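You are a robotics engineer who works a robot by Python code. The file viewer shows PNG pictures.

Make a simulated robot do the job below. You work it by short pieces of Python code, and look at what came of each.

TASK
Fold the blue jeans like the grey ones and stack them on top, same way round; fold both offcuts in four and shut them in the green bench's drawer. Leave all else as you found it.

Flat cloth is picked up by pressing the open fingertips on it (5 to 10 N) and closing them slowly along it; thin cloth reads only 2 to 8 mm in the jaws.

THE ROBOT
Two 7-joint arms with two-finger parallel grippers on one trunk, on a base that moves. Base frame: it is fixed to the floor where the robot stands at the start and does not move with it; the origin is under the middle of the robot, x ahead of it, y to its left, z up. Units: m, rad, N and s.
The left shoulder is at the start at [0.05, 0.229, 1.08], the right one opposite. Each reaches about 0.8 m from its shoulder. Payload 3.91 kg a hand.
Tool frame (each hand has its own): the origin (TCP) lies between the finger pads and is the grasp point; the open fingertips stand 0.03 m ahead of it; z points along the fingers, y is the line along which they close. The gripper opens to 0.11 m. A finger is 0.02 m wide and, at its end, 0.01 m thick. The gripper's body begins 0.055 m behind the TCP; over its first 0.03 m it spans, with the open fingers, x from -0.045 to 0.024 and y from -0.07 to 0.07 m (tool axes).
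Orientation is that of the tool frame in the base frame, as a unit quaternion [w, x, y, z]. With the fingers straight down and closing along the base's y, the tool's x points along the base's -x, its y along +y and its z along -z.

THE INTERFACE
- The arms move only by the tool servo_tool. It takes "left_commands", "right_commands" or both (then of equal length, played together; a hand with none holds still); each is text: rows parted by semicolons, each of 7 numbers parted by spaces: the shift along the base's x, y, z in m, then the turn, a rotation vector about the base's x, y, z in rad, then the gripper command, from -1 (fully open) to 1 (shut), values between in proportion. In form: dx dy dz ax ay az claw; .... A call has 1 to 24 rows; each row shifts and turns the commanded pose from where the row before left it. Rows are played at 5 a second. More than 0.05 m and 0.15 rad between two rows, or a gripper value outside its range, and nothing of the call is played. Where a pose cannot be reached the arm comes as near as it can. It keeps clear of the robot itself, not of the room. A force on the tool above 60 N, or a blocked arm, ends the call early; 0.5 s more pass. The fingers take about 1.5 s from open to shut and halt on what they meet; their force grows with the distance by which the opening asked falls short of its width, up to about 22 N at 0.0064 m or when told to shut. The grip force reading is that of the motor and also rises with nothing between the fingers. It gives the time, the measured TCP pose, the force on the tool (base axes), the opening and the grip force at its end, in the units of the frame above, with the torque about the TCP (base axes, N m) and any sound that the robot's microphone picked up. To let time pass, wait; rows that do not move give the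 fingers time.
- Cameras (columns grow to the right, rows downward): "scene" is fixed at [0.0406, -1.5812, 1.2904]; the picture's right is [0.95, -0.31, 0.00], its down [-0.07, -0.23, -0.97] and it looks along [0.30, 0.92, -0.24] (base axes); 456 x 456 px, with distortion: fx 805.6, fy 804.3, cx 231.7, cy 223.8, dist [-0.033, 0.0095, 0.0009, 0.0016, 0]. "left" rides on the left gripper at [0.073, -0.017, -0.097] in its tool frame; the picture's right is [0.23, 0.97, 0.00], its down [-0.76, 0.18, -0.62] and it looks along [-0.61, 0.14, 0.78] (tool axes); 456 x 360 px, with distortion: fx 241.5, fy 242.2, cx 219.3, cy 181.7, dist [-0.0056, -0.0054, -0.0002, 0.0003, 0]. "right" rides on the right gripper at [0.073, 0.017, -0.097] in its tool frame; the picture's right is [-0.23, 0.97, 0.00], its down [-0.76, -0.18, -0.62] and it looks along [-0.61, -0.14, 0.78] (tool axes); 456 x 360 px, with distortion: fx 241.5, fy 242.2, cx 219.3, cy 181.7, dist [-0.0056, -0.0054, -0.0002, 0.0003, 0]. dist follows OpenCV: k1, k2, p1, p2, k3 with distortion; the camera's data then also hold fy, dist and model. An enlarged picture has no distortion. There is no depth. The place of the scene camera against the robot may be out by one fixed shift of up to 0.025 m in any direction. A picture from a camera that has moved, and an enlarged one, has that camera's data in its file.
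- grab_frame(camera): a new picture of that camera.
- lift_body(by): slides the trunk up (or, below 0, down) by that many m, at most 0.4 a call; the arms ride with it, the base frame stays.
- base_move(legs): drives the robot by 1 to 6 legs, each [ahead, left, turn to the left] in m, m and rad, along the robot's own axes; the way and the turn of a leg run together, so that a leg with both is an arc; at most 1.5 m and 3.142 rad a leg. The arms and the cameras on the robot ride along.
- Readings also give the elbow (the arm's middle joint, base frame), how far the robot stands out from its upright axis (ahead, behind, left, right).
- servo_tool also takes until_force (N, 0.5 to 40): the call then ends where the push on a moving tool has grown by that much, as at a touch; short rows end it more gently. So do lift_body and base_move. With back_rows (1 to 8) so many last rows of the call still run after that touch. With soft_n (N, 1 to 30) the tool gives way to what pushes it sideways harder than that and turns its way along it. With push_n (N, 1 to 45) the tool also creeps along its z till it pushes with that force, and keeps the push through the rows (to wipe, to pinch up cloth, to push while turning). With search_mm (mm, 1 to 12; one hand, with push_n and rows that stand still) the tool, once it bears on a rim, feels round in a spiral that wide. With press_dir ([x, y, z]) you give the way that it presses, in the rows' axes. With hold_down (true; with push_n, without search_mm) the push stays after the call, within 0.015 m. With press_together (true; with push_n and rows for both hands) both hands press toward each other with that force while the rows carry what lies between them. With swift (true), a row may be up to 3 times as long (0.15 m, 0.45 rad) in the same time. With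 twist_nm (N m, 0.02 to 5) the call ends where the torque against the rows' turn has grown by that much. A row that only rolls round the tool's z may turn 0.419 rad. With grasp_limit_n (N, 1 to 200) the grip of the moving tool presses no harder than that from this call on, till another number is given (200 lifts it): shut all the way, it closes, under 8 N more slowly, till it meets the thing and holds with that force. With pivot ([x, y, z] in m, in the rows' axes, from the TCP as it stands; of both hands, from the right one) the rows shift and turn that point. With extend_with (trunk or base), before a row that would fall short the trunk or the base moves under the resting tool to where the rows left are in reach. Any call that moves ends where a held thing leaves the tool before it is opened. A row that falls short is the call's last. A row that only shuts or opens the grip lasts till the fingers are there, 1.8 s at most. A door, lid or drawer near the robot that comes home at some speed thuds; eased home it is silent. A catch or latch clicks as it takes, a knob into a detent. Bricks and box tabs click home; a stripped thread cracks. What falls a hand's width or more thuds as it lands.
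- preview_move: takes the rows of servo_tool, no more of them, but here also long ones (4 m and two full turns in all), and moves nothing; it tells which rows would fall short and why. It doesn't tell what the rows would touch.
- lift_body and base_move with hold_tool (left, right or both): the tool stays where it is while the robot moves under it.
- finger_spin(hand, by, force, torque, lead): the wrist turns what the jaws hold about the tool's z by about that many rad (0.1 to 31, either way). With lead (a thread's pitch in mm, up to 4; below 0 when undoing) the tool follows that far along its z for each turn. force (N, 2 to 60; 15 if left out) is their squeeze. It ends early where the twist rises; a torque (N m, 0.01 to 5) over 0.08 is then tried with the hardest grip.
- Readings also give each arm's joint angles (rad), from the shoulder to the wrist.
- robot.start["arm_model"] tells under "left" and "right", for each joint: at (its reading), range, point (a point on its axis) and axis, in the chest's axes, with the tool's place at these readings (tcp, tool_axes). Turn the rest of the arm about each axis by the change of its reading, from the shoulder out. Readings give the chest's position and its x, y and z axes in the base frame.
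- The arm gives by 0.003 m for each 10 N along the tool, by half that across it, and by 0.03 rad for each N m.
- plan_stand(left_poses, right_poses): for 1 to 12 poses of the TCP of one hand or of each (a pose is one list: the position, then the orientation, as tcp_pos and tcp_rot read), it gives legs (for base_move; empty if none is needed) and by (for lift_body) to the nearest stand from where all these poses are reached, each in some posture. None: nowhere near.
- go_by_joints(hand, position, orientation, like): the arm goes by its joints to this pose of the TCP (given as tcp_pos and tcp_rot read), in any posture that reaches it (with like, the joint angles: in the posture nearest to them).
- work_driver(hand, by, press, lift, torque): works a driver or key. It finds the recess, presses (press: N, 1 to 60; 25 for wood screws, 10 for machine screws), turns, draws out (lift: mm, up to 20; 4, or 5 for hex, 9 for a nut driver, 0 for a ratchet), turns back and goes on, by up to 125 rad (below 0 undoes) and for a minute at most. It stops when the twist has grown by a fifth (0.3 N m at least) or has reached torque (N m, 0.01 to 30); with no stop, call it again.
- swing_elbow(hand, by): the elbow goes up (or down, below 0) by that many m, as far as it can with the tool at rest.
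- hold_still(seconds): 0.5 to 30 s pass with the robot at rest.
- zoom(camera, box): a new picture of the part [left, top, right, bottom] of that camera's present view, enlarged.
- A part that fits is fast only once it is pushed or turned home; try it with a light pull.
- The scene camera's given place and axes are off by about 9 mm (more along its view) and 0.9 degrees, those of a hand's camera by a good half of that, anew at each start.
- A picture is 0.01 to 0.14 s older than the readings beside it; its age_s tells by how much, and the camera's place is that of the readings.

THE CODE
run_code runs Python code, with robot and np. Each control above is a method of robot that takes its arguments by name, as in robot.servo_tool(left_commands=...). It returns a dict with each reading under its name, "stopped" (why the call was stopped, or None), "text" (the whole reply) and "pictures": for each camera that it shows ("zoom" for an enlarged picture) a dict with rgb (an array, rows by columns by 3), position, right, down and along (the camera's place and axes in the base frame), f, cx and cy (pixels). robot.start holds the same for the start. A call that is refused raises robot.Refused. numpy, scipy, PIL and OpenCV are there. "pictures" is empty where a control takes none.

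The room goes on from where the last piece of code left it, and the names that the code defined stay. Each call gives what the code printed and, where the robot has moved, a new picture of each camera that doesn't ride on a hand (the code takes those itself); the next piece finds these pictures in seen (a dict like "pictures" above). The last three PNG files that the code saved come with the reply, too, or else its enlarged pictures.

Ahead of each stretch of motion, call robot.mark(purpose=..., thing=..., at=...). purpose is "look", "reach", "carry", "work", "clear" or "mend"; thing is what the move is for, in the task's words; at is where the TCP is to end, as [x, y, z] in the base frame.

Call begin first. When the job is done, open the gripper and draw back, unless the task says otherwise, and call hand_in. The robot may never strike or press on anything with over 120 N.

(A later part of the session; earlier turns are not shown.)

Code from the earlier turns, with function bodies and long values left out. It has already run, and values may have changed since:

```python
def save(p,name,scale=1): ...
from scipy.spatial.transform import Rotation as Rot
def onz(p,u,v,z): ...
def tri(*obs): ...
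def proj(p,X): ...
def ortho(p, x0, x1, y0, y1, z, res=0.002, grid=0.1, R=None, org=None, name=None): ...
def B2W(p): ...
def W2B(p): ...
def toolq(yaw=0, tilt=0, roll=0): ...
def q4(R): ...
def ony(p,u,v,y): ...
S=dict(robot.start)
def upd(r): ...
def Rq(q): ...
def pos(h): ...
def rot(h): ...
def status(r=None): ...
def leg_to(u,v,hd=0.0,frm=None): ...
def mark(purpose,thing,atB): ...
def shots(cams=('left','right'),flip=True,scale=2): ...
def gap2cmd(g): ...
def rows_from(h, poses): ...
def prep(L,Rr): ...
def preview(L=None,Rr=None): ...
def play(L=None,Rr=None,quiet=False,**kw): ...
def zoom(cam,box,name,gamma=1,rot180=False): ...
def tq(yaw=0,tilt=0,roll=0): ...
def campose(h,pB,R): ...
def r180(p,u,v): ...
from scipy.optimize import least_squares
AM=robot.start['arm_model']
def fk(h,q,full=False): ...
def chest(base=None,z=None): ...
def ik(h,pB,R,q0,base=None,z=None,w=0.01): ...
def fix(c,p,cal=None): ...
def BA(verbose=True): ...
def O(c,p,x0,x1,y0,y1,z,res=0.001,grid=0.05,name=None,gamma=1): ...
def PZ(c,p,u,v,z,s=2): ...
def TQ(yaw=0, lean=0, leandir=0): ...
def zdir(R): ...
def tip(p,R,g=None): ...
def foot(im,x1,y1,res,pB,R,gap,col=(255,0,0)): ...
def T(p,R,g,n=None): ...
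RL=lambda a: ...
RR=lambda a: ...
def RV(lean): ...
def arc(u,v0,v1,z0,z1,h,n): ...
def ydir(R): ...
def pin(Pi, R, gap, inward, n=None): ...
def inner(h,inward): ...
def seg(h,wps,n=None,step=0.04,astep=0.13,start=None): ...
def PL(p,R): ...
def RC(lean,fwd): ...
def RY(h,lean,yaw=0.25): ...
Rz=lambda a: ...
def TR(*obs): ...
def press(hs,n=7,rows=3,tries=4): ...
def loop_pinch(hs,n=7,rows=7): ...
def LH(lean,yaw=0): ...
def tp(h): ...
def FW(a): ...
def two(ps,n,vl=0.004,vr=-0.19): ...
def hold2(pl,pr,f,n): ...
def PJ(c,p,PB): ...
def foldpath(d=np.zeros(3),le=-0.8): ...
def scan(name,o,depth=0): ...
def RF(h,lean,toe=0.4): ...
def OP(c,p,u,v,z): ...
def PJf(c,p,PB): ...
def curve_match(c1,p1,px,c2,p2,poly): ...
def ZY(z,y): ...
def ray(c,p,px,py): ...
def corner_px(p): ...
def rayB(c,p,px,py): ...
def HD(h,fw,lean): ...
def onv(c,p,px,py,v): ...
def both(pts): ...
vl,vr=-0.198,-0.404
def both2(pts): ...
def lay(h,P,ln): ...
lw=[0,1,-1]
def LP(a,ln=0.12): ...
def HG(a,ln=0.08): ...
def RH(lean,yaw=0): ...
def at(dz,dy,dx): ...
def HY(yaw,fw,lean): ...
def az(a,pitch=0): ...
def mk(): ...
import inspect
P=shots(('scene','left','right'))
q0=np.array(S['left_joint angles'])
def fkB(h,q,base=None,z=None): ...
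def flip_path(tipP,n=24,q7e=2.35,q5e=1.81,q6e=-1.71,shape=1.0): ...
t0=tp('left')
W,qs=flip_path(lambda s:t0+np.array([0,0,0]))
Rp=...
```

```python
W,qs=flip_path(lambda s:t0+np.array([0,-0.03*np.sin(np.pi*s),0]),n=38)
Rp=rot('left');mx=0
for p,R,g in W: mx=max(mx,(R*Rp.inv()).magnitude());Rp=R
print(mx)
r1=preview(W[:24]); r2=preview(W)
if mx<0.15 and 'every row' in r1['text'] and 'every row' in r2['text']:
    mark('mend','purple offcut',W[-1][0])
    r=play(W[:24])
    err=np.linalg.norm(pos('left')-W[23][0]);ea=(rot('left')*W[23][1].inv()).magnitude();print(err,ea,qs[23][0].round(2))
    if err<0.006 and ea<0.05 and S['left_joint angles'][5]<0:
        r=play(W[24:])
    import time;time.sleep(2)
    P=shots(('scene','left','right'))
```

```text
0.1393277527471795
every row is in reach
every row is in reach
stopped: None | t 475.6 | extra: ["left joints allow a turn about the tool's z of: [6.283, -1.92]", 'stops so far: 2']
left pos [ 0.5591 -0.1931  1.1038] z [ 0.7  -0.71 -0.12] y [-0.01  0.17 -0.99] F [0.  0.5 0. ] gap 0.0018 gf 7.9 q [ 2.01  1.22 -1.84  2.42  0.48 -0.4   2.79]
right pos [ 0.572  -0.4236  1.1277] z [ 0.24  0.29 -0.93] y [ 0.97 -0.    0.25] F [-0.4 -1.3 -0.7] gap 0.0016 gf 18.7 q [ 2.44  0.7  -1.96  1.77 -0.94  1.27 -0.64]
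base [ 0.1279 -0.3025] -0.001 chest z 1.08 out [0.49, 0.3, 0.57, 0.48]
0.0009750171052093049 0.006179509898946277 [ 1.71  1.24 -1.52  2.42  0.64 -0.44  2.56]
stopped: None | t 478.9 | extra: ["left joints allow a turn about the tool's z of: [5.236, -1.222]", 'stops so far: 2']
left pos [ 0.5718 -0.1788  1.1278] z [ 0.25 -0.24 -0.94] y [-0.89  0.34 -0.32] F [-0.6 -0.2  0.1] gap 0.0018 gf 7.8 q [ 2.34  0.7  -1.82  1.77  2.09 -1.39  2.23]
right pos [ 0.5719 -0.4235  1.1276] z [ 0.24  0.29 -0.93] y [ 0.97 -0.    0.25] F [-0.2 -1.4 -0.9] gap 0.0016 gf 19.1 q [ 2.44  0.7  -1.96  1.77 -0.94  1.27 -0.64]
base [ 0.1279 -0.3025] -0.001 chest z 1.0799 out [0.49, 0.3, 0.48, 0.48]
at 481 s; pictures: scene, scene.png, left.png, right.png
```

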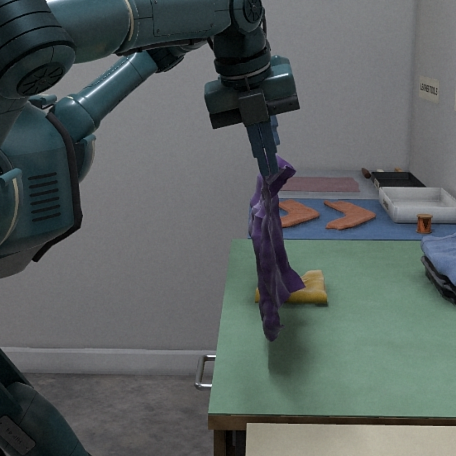

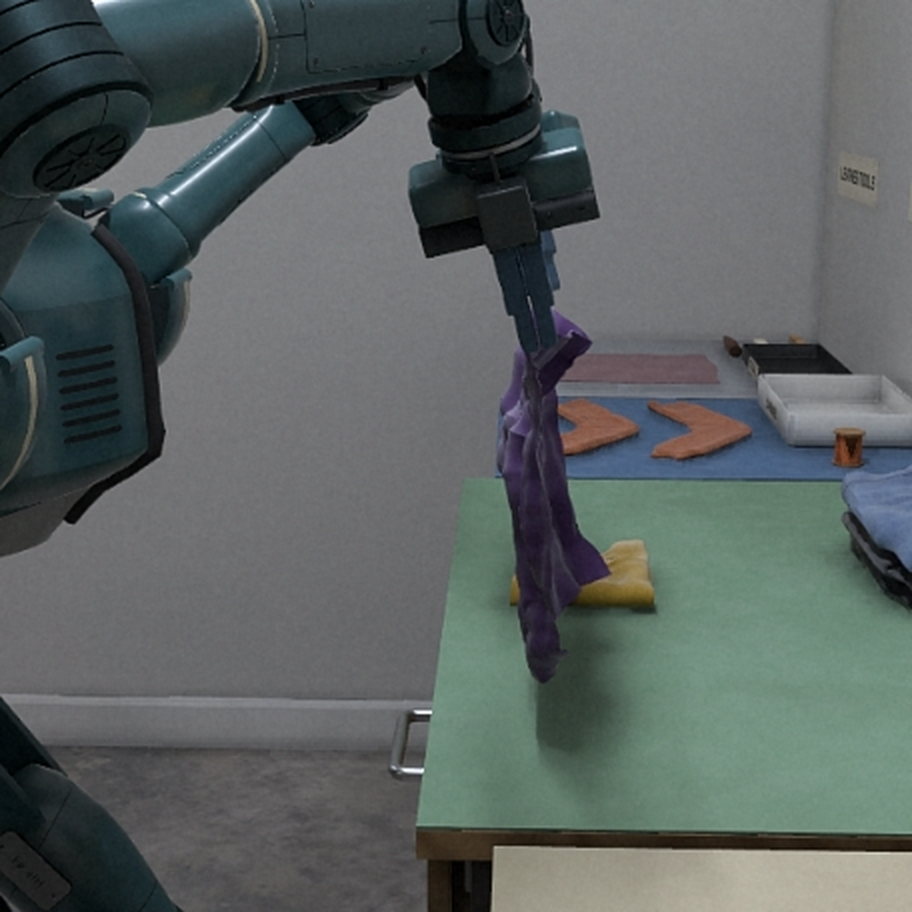

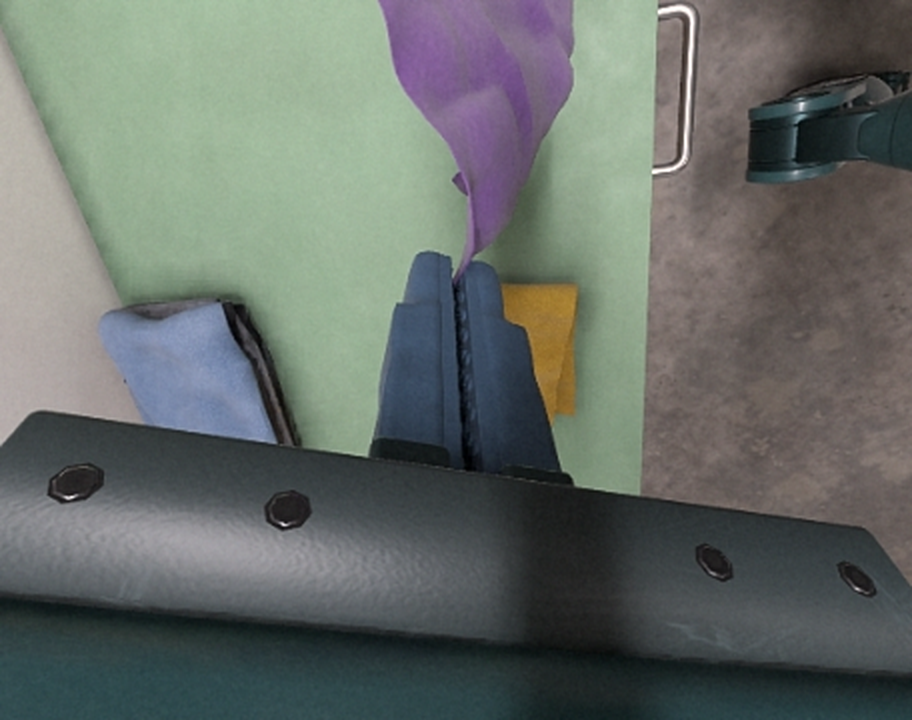

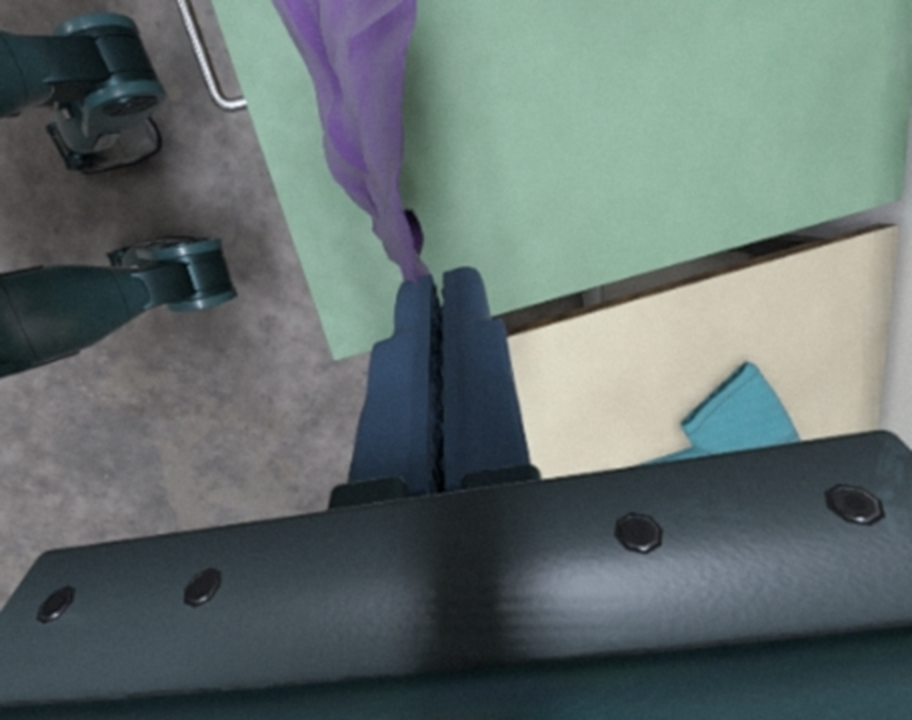

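```python
z1=zoom('scene',[220,140,330,250],'z1.png',0.7)
z2=zoom('scene',[220,245,330,355],'z2.png',0.7)
z3=zoom('left',[150,0,330,150],'z3.png',0.8)
```

```text
at 481 s; pictures: z1.png, z2.png, z3.png
```

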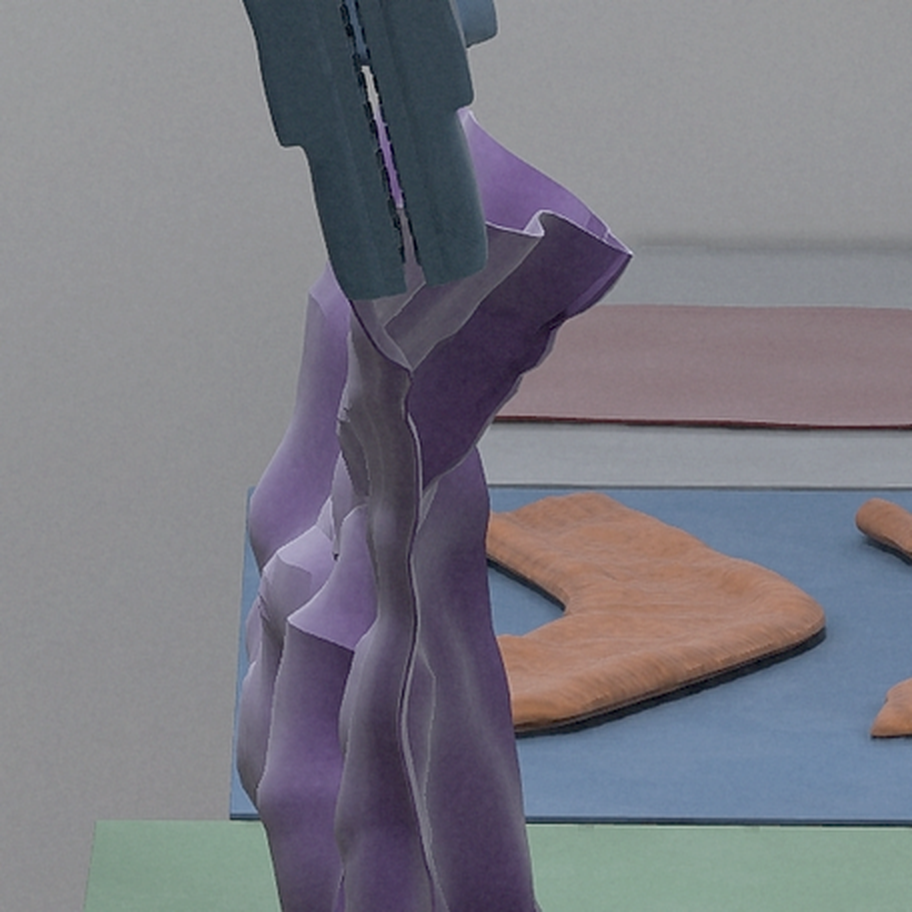

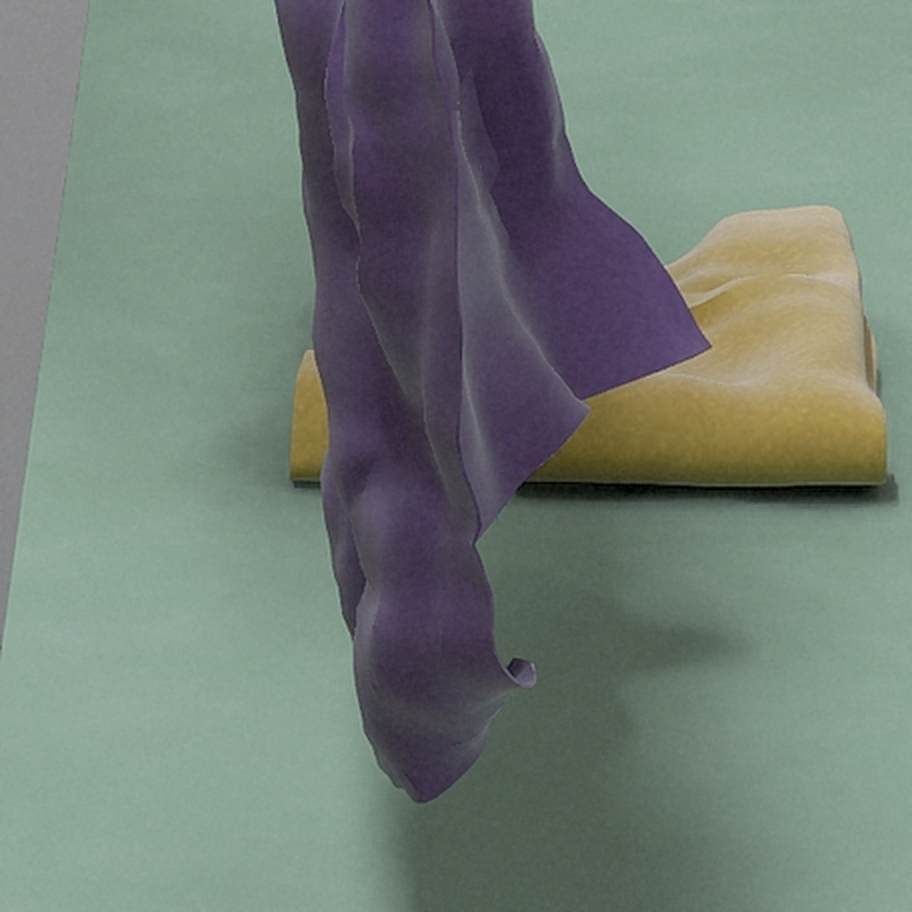

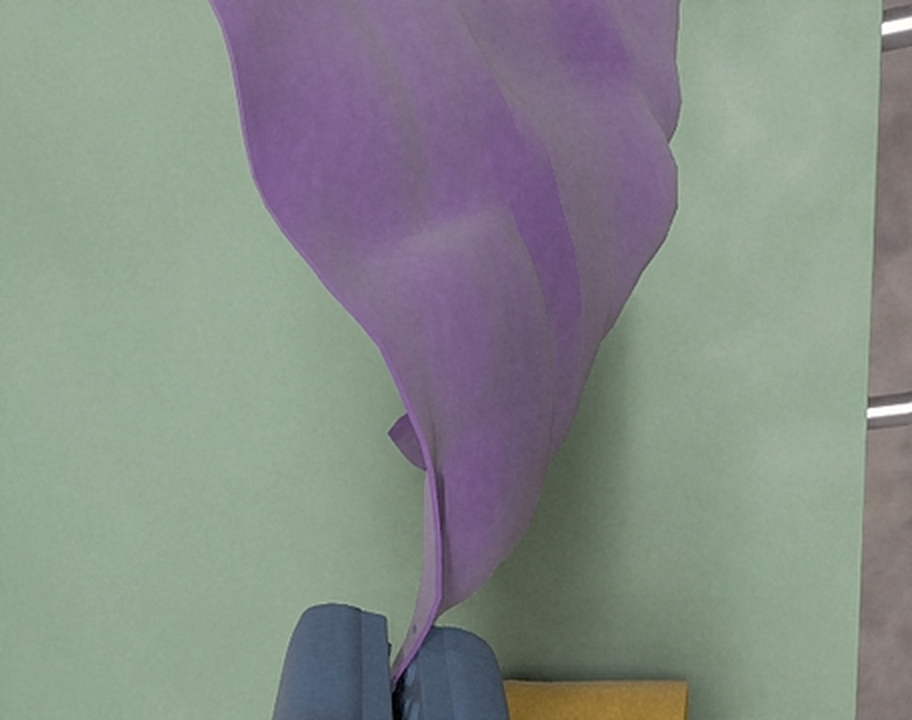

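```python
print('BL',TR(('scene',P['scene'],609,573),('left',P['left'],453,181)))
print('BR',TR(('scene',P['scene'],566,653),('right',P['right'],415,225)))
def both3(pts,start=None):
    L=seg('left',[T([u,vl,z],HY(yw,fw,0.25),1,n) for u,z,fw,yw,n in pts])
    Rr=seg('right',[T([u,vr,z],HD('right',fw,0.25),1,n) for u,z,fw,yw,n in pts])
    return L,Rr
vl,vr=-0.179,-0.421
pts1=[(0.50,1.09,0.2,7.6,3),(0.445,1.04,0.15,7.65,3),(0.44,0.975,0.15,7.65,3)]
L1,R1=both3(pts1);print(len(L1),len(R1))
preview(L1,R1)
pts2=[(0.50,0.955,0.2,7.65,3),(0.60,0.915,0.3,7.65,5),(0.69,0.88,0.35,7.65,5),(0.76,0.865,0.35,7.65,4)]
L2,R2=both3(pts1+pts2);preview(L2,R2)
pts3=[(0.72,0.90,0.4,7.6,2),(0.65,0.905,0.55,7.55,3),(0.58,0.87,0.75,7.5,3),(0.55,0.825,0.82,7.5,3)]
L3,R3=both3(pts1+pts2+pts3);preview(L3,R3)
```

```text
BL (array([ 0.6363, -0.1939,  0.8711]), [0.0008, 0.0008])
BR (array([ 0.5984, -0.4104,  0.8806]), [0.0001, 0.0001])
9 9
every row is in reach
every row is in reach
every row is in reach
at 481 s; pictures: scene
```

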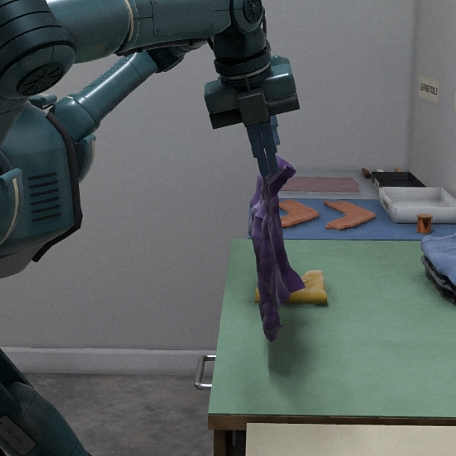

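```python
mark('work','purple offcut',[0.44,-0.30,1.0])
r=play(L1,R1)
time.sleep(1.5)
P=shots(('scene','left','right'))
```

```text
stopped: None | t 483.0 | extra: ["left joints allow a turn about the tool's z of: [5.76, -0.524]", "right joints allow a turn about the tool's z of: [3.491, -2.793]", 'stops so far: 2']
left pos [ 0.4359 -0.1713  1.0038] z [ 0.15 -0.25 -0.96] y [-0.96  0.2  -0.2 ] F [-0.  -0.2  0.4] gap 0.0018 gf 7.8 q [ 2.35  0.93 -1.94  2.4   1.98 -1.16  2.72]
right pos [ 0.4358 -0.4286  1.0035] z [ 0.14  0.25 -0.96] y [0.99 0.   0.15] F [-0.  -1.1  0. ] gap 0.0016 gf 18.7 q [ 2.5   0.86 -2.11  2.4  -1.1   1.05 -0.25]
base [ 0.1279 -0.3025] -0.001 chest z 1.0805 out [0.36, 0.3, 0.53, 0.52]
at 484 s; pictures: scene, scene.png, left.png, right.png
```

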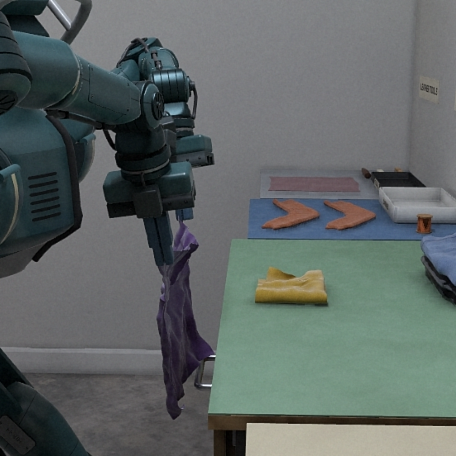

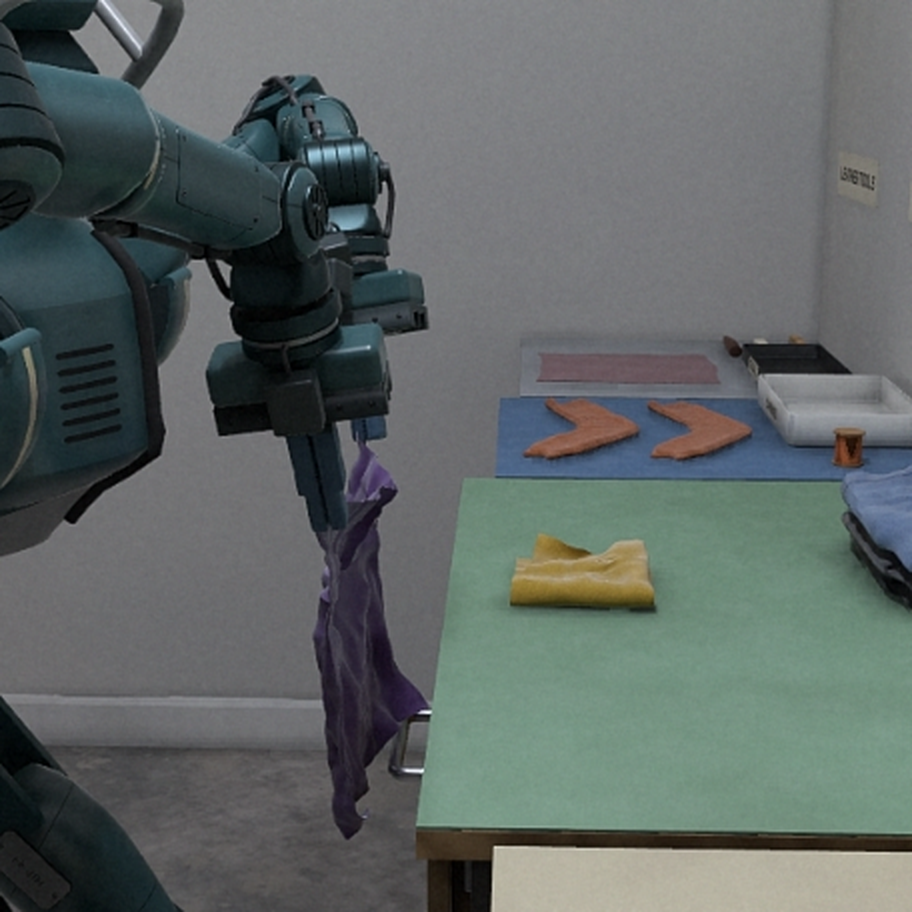

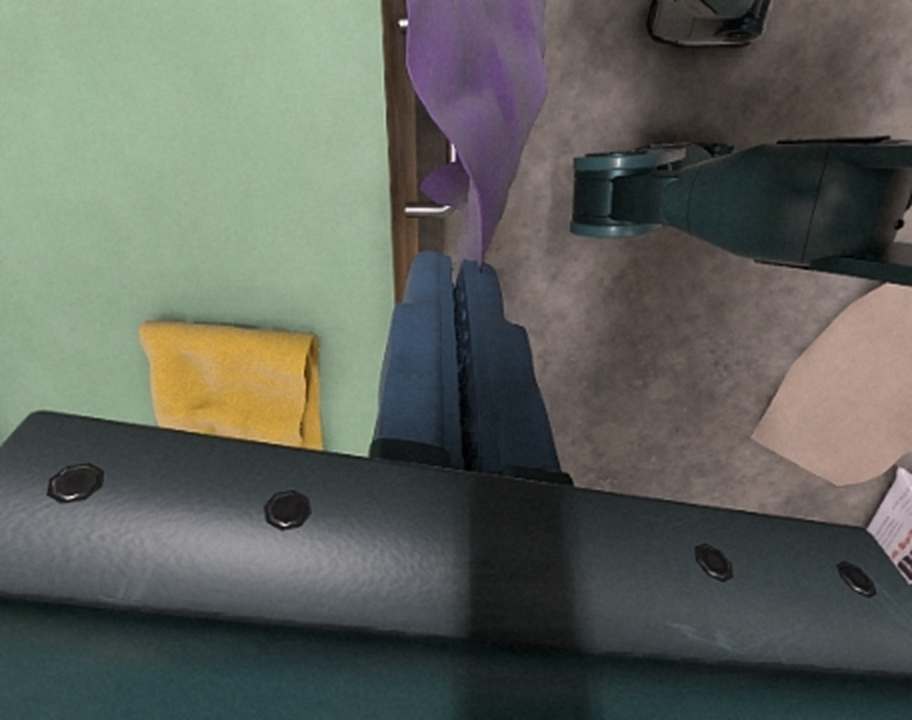

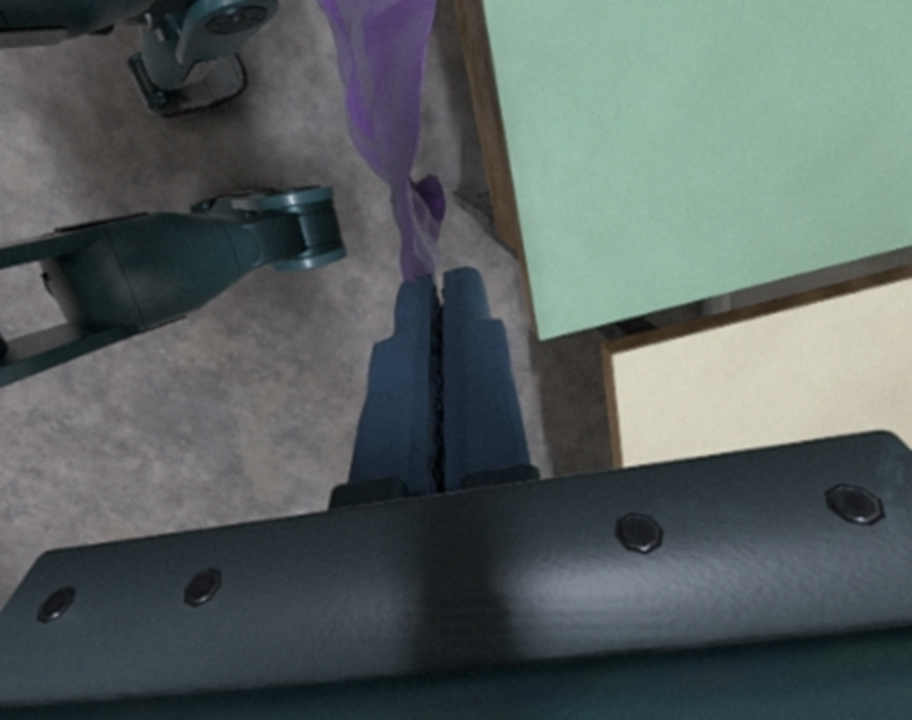

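```python
z1=zoom('scene',[145,195,225,275],'z1.png',0.7)
z2=zoom('left',[195,80,275,160],'z2.png',0.8)
z3=zoom('right',[175,80,255,160],'z3.png',0.8)
```

```text
at 484 s; pictures: z1.png, z2.png, z3.png
```

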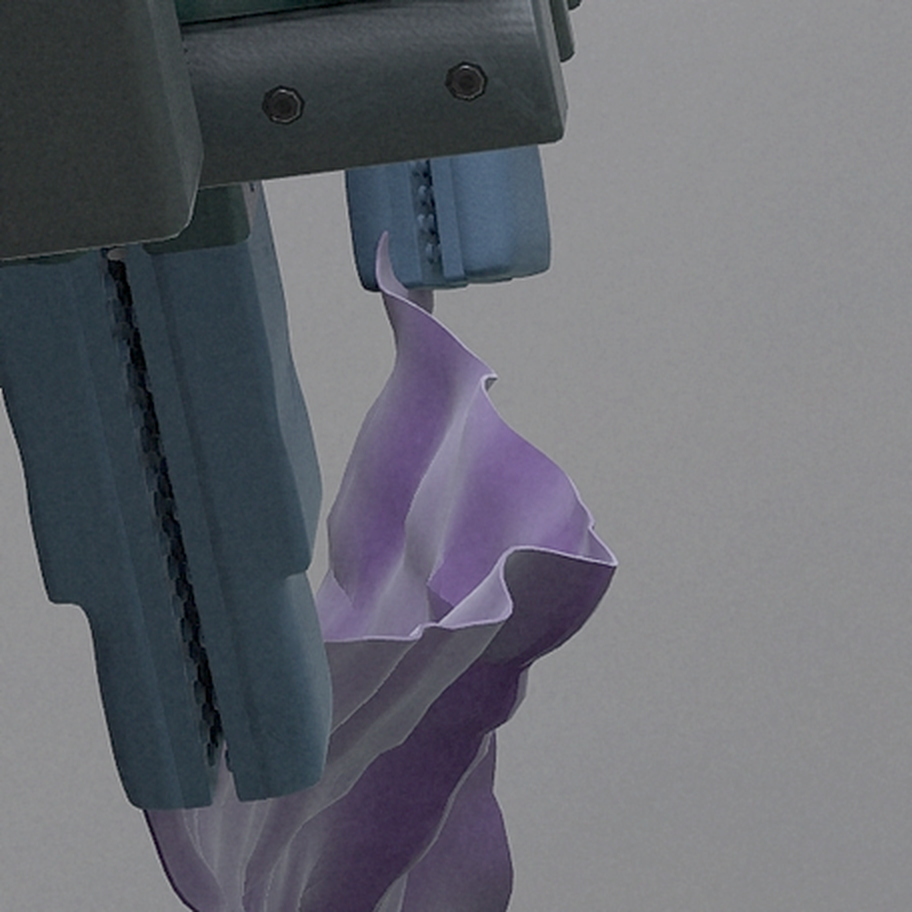

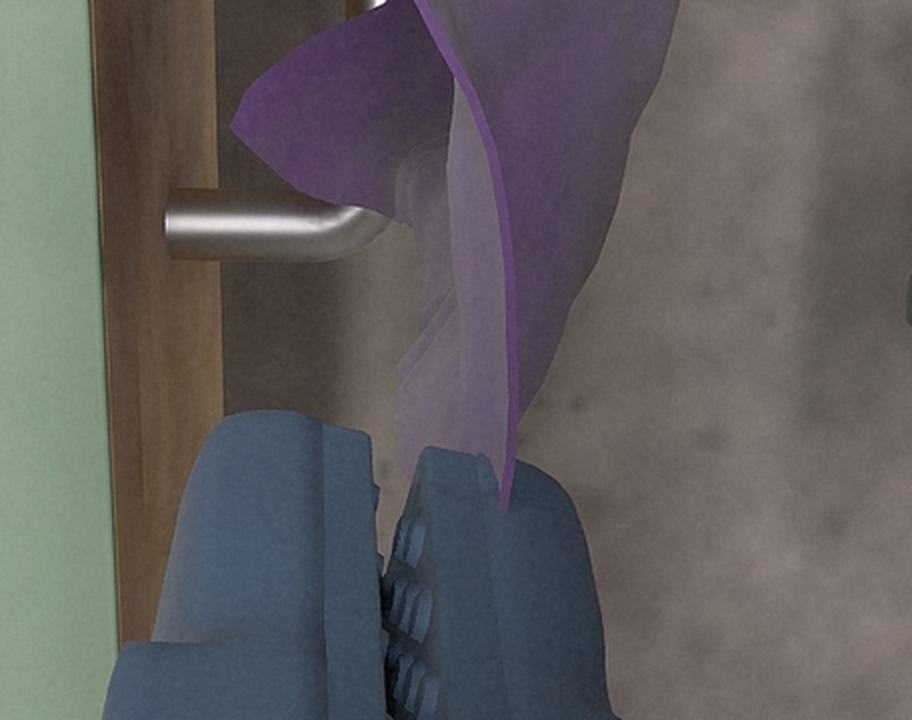

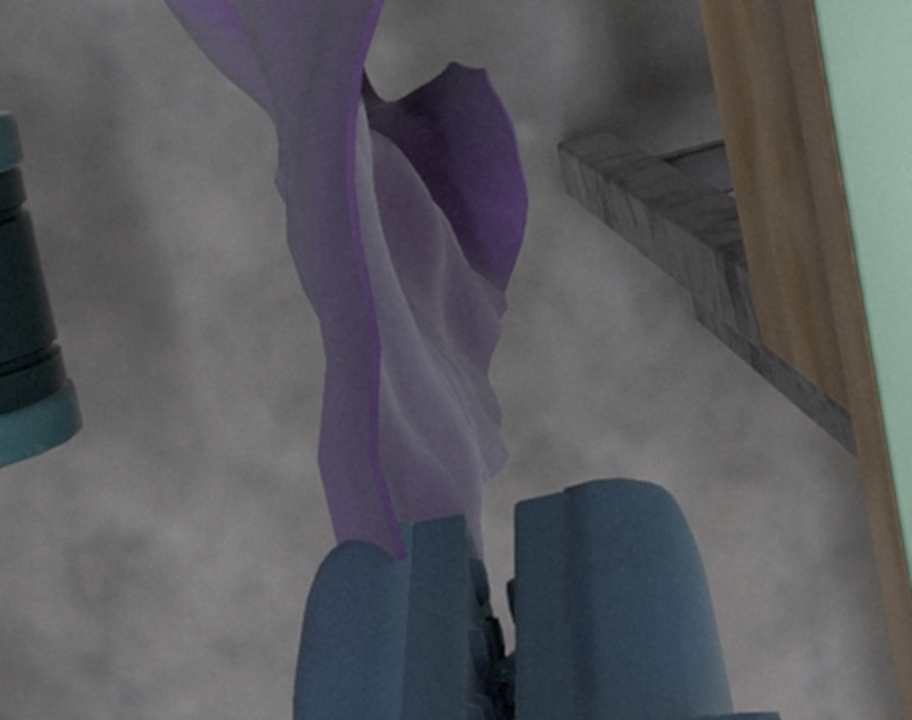

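```python
pts2=[(0.50,0.955,0.2,7.65,3),(0.60,0.915,0.3,7.65,6),(0.69,0.88,0.35,7.65,6),(0.745,0.87,0.35,7.65,4)]
L2,R2=both3(pts2)
mark('work','purple offcut',[0.735,-0.30,0.9])
r=play(L2,R2)
time.sleep(1.0)
P=shots(('scene','left','right'))
```

```text
stopped: None | t 487.9 | extra: ["left joints allow a turn about the tool's z of: [5.061, -0.873]", "right joints allow a turn about the tool's z of: [4.014, -2.094]", 'stops so far: 2']
left pos [ 0.7348 -0.1716  0.8973] z [ 0.33 -0.25 -0.91] y [-0.9   0.19 -0.38] F [-0.1 -0.1  0.5] gap 0.0018 gf 8.4 q [ 1.82  0.52 -2.01  1.38  1.78 -0.89  2.13]
right pos [ 0.7347 -0.4284  0.8975] z [ 0.34  0.25 -0.91] y [0.94 0.   0.35] F [-0.8 -2.1 -1.1] gap 0.0016 gf 18.9 q [ 1.87  0.49 -2.09  1.38 -1.29  0.84 -0.82]
base [ 0.1279 -0.3025] -0.001 chest z 1.0804 out [0.64, 0.3, 0.44, 0.44]
at 488 s; pictures: scene, scene.png, left.png, right.png
```

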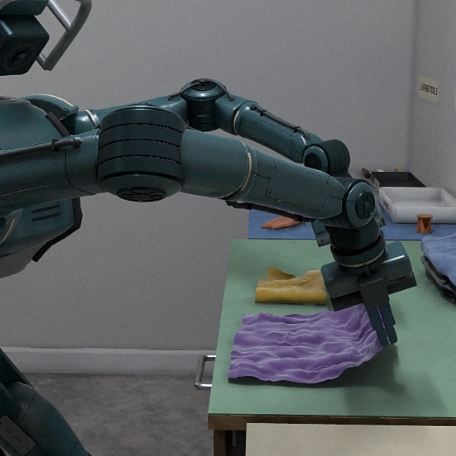

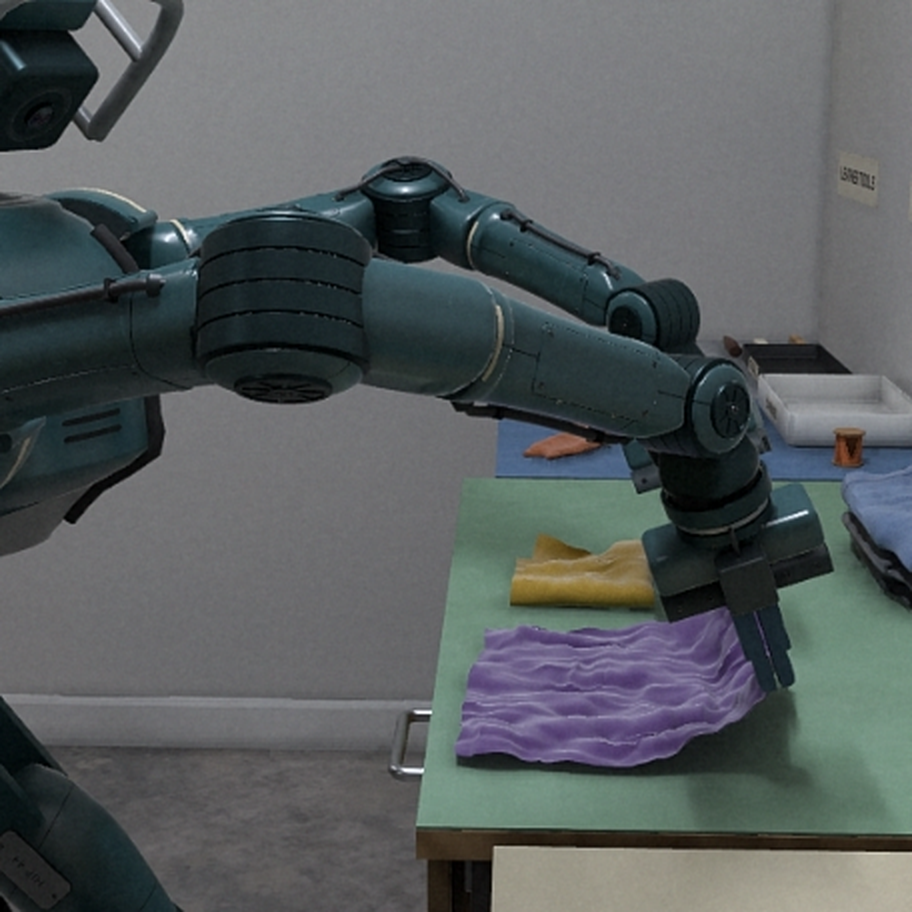

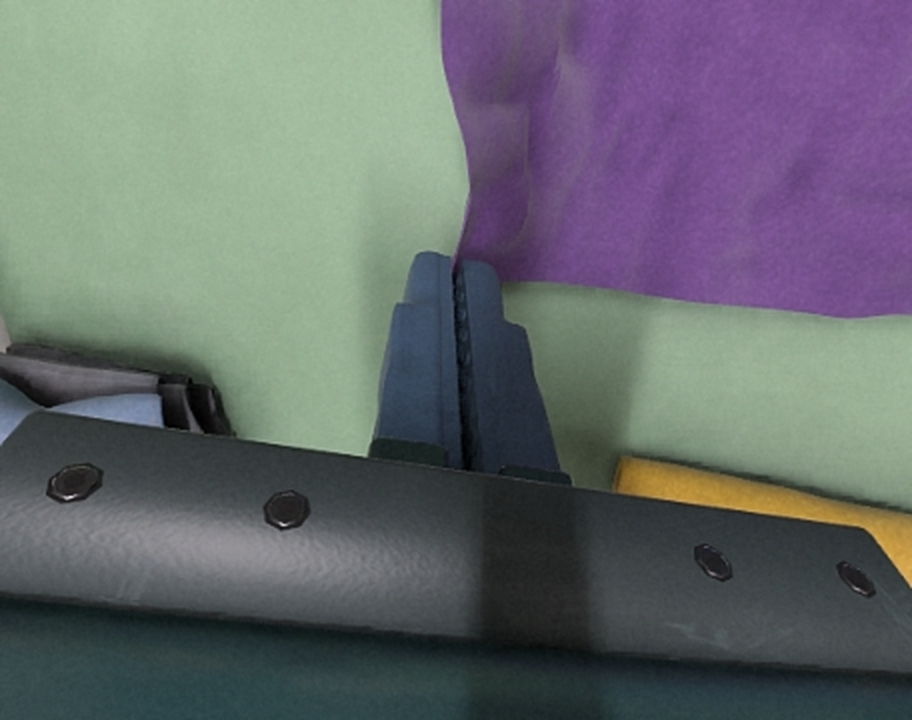

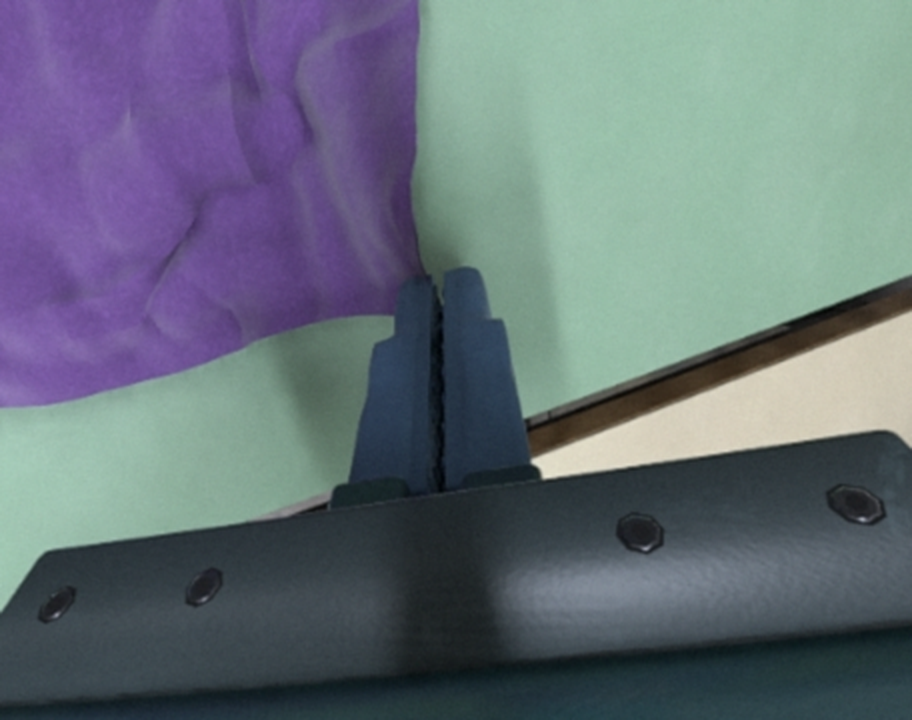

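```python
z1=zoom('scene',[215,290,325,400],'z1.png',0.8)
print(PZ('scene',P['scene'],456,756,0.808),PZ('scene',P['scene'],486,630,0.808))
print(PZ('scene',P['scene'],417,826,0.803),PZ('scene',P['scene'],445,630,0.803))
pts3=[(0.715,0.90,0.4,7.62,2),(0.66,0.912,0.5,7.6,3),(0.60,0.90,0.65,7.55,3),(0.565,0.875,0.75,7.5,3)]
L3,R3=both3(pts3);r=preview(L3,R3)
if 'every row' in r['text']:
    mark('work','purple offcut',[0.55,-0.30,0.9])
    r=play(L3,R3);time.sleep(0.5)
    P=shots(('scene','left','right'))
```

```text
[ 0.5243 -0.4261  0.808 ] [ 0.5347 -0.166   0.808 ]
[ 0.5053 -0.5244  0.803 ] [ 0.4992 -0.1555  0.803 ]
every row is in reach
stopped: None | t 490.7 | extra: ["left joints allow a turn about the tool's z of: [6.283, -1.571]", "right joints allow a turn about the tool's z of: [4.014, -3.665]", 'stops so far: 2']
left pos [ 0.5446 -0.1707  0.8965] z [ 0.66 -0.24 -0.71] y [-0.63  0.33 -0.7 ] F [-0.1 -0.   0. ] gap 0.0018 gf 7.8 q [ 1.66  0.94 -1.88  2.43  0.64 -1.13  2.88]
right pos [ 0.545  -0.4281  0.8967] z [ 0.66  0.24 -0.71] y [ 0.73 -0.01  0.68] F [-0.3 -3.3 -2. ] gap 0.0016 gf 18.8 q [ 1.92  0.84 -2.16  2.42 -2.52  1.03  0.27]
base [ 0.1279 -0.3025] -0.001 chest z 1.0802 out [0.44, 0.3, 0.53, 0.52]
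at 491 s; pictures: scene, scene.png, left.png, right.png
```

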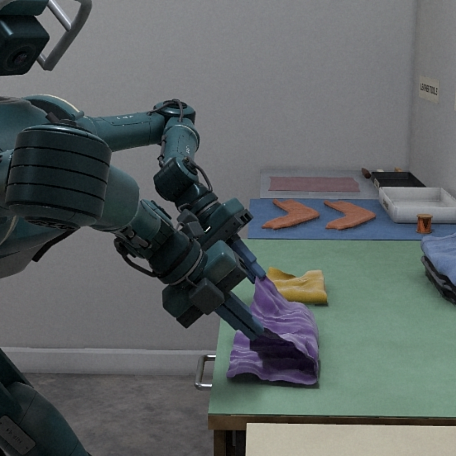

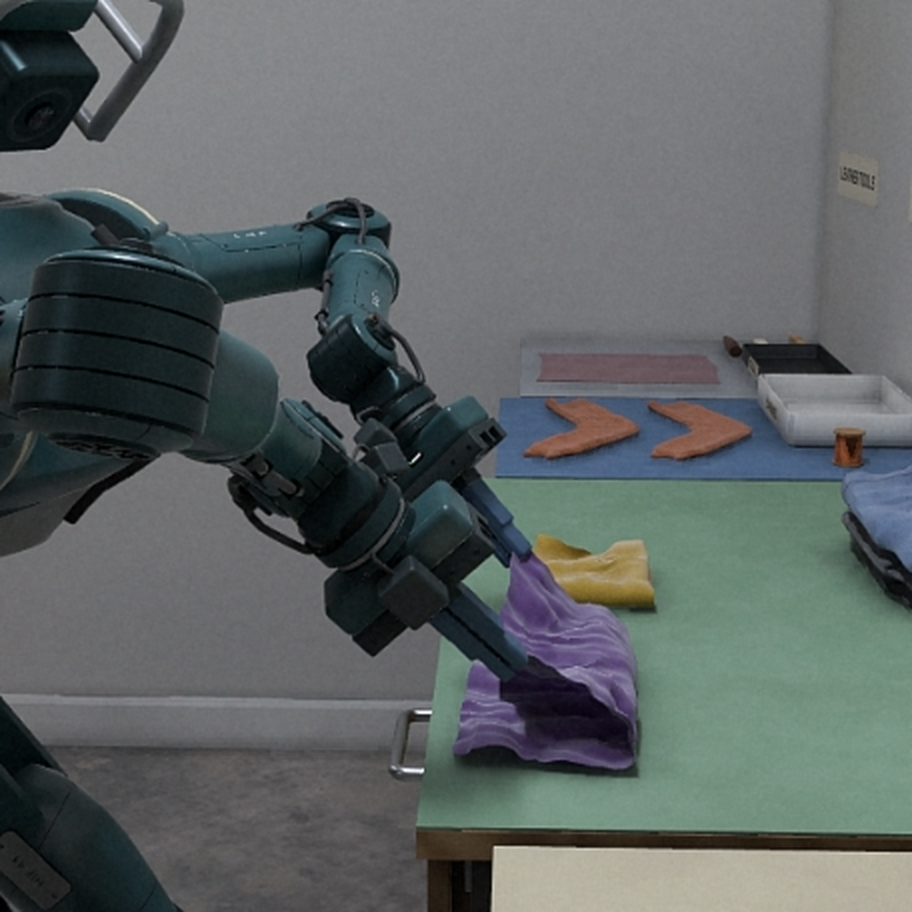

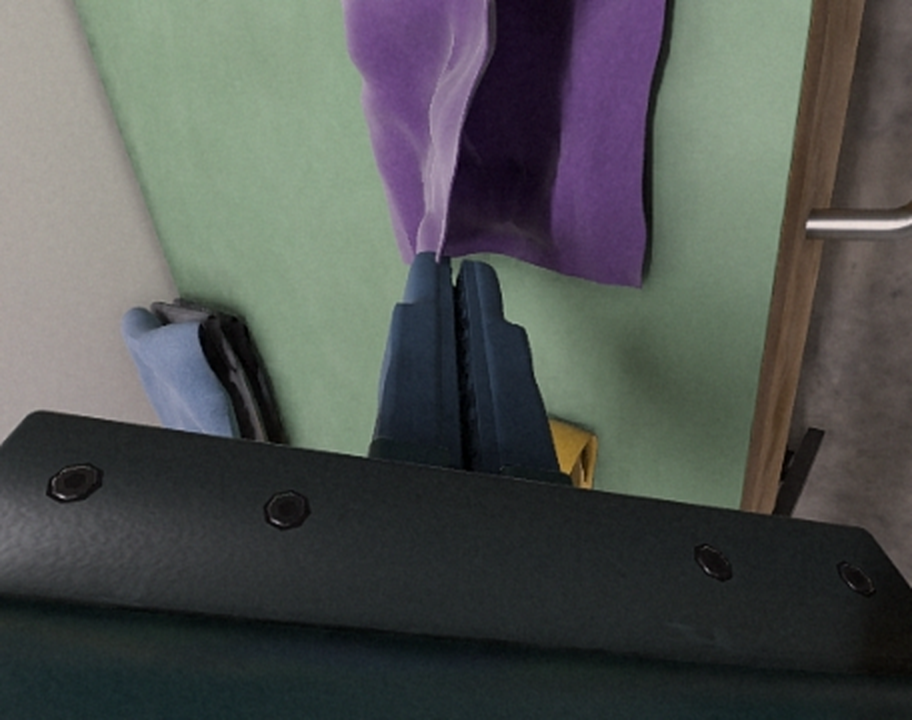

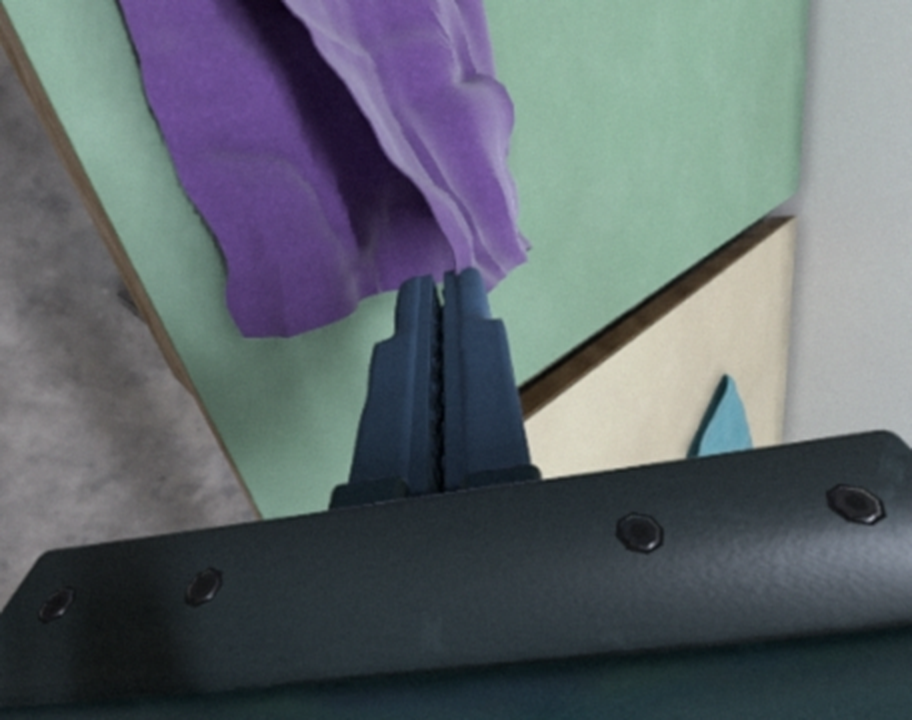

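```python
print('BL',PZ('left',P['left'],641,287,0.806),PZ('left',P['left'],641,287,0.812))
print('BR',PZ('right',P['right'],244,337,0.806),TR(('right',P['right'],244,337),('scene',P['scene'],453,752)))
print('edge L',PZ('left',P['left'],790,200,0.803),'edge R',PZ('right',P['right'],190,378,0.803))
z1=zoom('scene',[215,290,335,410],'z1.png',0.8)
O('left',P['left'],0.48,0.70,-0.30,-0.10,0.806,res=0.0004,grid=0.02,name='o1.png',gamma=0.7)
O('right',P['right'],0.48,0.70,-0.50,-0.30,0.806,res=0.0004,grid=0.02,name='o2.png',gamma=0.7)
```

```text
BL [ 0.5347 -0.1596  0.806 ] [ 0.5321 -0.1616  0.812 ]
BR [ 0.5209 -0.4296  0.806 ] (array([ 0.521 , -0.4282,  0.8115]), [0.0013, 0.0013])
edge L [ 0.4945 -0.1887  0.803 ] edge R [ 0.4991 -0.4369  0.803 ]
at 491 s; pictures: z1.png, o1.png, o2.png
```

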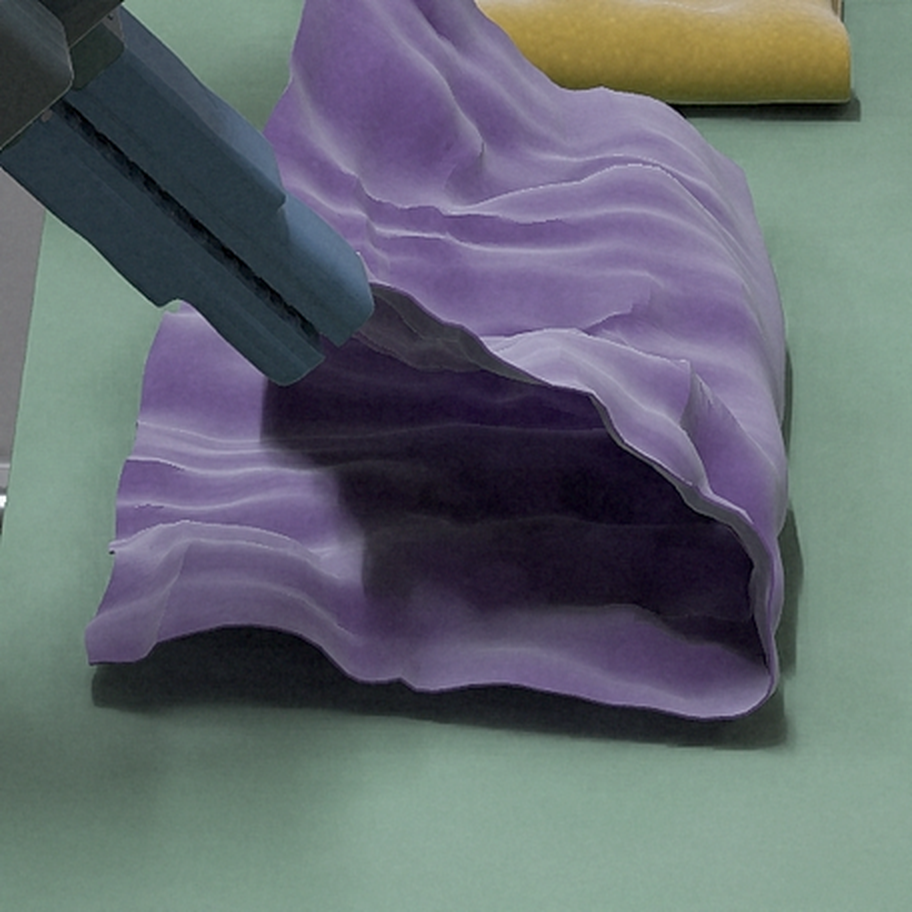

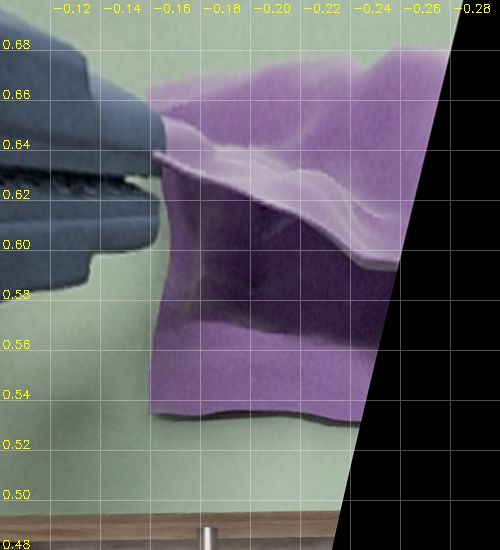

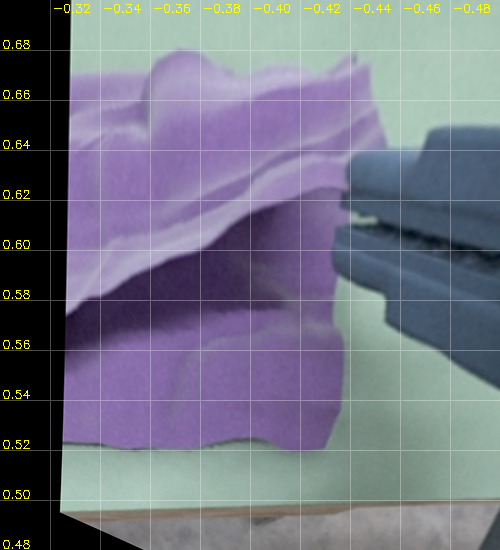

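```python
print(lw)
def lay2(h,Pt,Rf):
    s=1 if h=='left' else -1
    Pt=np.array(Pt)
    a=seg(h,[T(Pt+[0.006,-s*0.002,0.018],Rf(0.8),1,3),T(Pt,Rf(0.8),1,2),(None,None,None,1),pin(Pt,Rf(0.8),0.02,lw,3)])
    b=seg(h,[pin(Pt+[-0.014,s*0.006,0.002],Rf(0.7),0.02,lw,2),pin(Pt+[-0.028,s*0.014,0.016],Rf(0.55),0.02,lw,2),T(Pt+[-0.005,s*0.03,0.09],Rf(0.35),gap2cmd(0.04),3)],start=a[-1])
    return a,b
La,Lb=lay2('left',[0.541,-0.167,0.822],lambda f:HY(7.45,f,0.25))
Ra,Rb=lay2('right',[0.529,-0.426,0.825],lambda f:HD('right',f,0.25))
print(len(La),len(Ra),len(Lb),len(Rb))
r=preview(La+Lb,Ra+Rb)
for h,x in(('left',La+Lb),('right',Ra+Rb)):
    q=np.array(S[h+'_joint angles'])
    for p,R,g in x[::2]:
        q,e1,e2,el=ik(h,p,R,q);print(h,q.round(2),round(e1,4))
```

```text
[0, 1, -1]
9 9 7 7
every row is in reach
left [ 1.63  0.96 -1.91  2.45  0.55 -1.13  2.89] 0.0
left [ 1.55  0.98 -1.97  2.47  0.36 -1.13  2.9 ] 0.0
left [ 1.49  0.98 -2.    2.47  0.28 -1.13  2.93] 0.0
left [ 1.5   0.98 -1.99  2.46  0.29 -1.13  2.93] 0.0
left [ 1.51  0.97 -1.98  2.46  0.32 -1.13  2.92] 0.0
left [ 1.57  1.   -1.97  2.48  0.5  -1.1   2.87] 0.0
left [ 1.68  1.04 -1.93  2.47  0.83 -1.07  2.73] 0.0
left [ 1.81  1.08 -1.82  2.37  1.28 -1.11  2.49] 0.0
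right [ 1.88  0.84 -2.17  2.45 -2.61  1.06  0.32] 0.0
right [ 1.77  0.84 -2.21  2.49 -2.79  1.13  0.38] 0.003
right [ 1.28  0.97 -1.77  2.49 -2.84  1.23  0.09] 0.0012
right [ 1.21  0.98 -1.7   2.49 -2.84  1.24  0.05] 0.0004
right [ 1.23  0.98 -1.69  2.49 -2.82  1.24  0.04] 0.0
right [ 1.26  1.01 -1.64  2.49 -2.63  1.23 -0.01] 0.0034
right [ 1.34  1.04 -1.57  2.49 -2.32  1.24 -0.09] 0.002
right [ 1.48  1.06 -1.45  2.41 -1.91  1.3  -0.24] 0.0
at 491 s; pictures: scene
```

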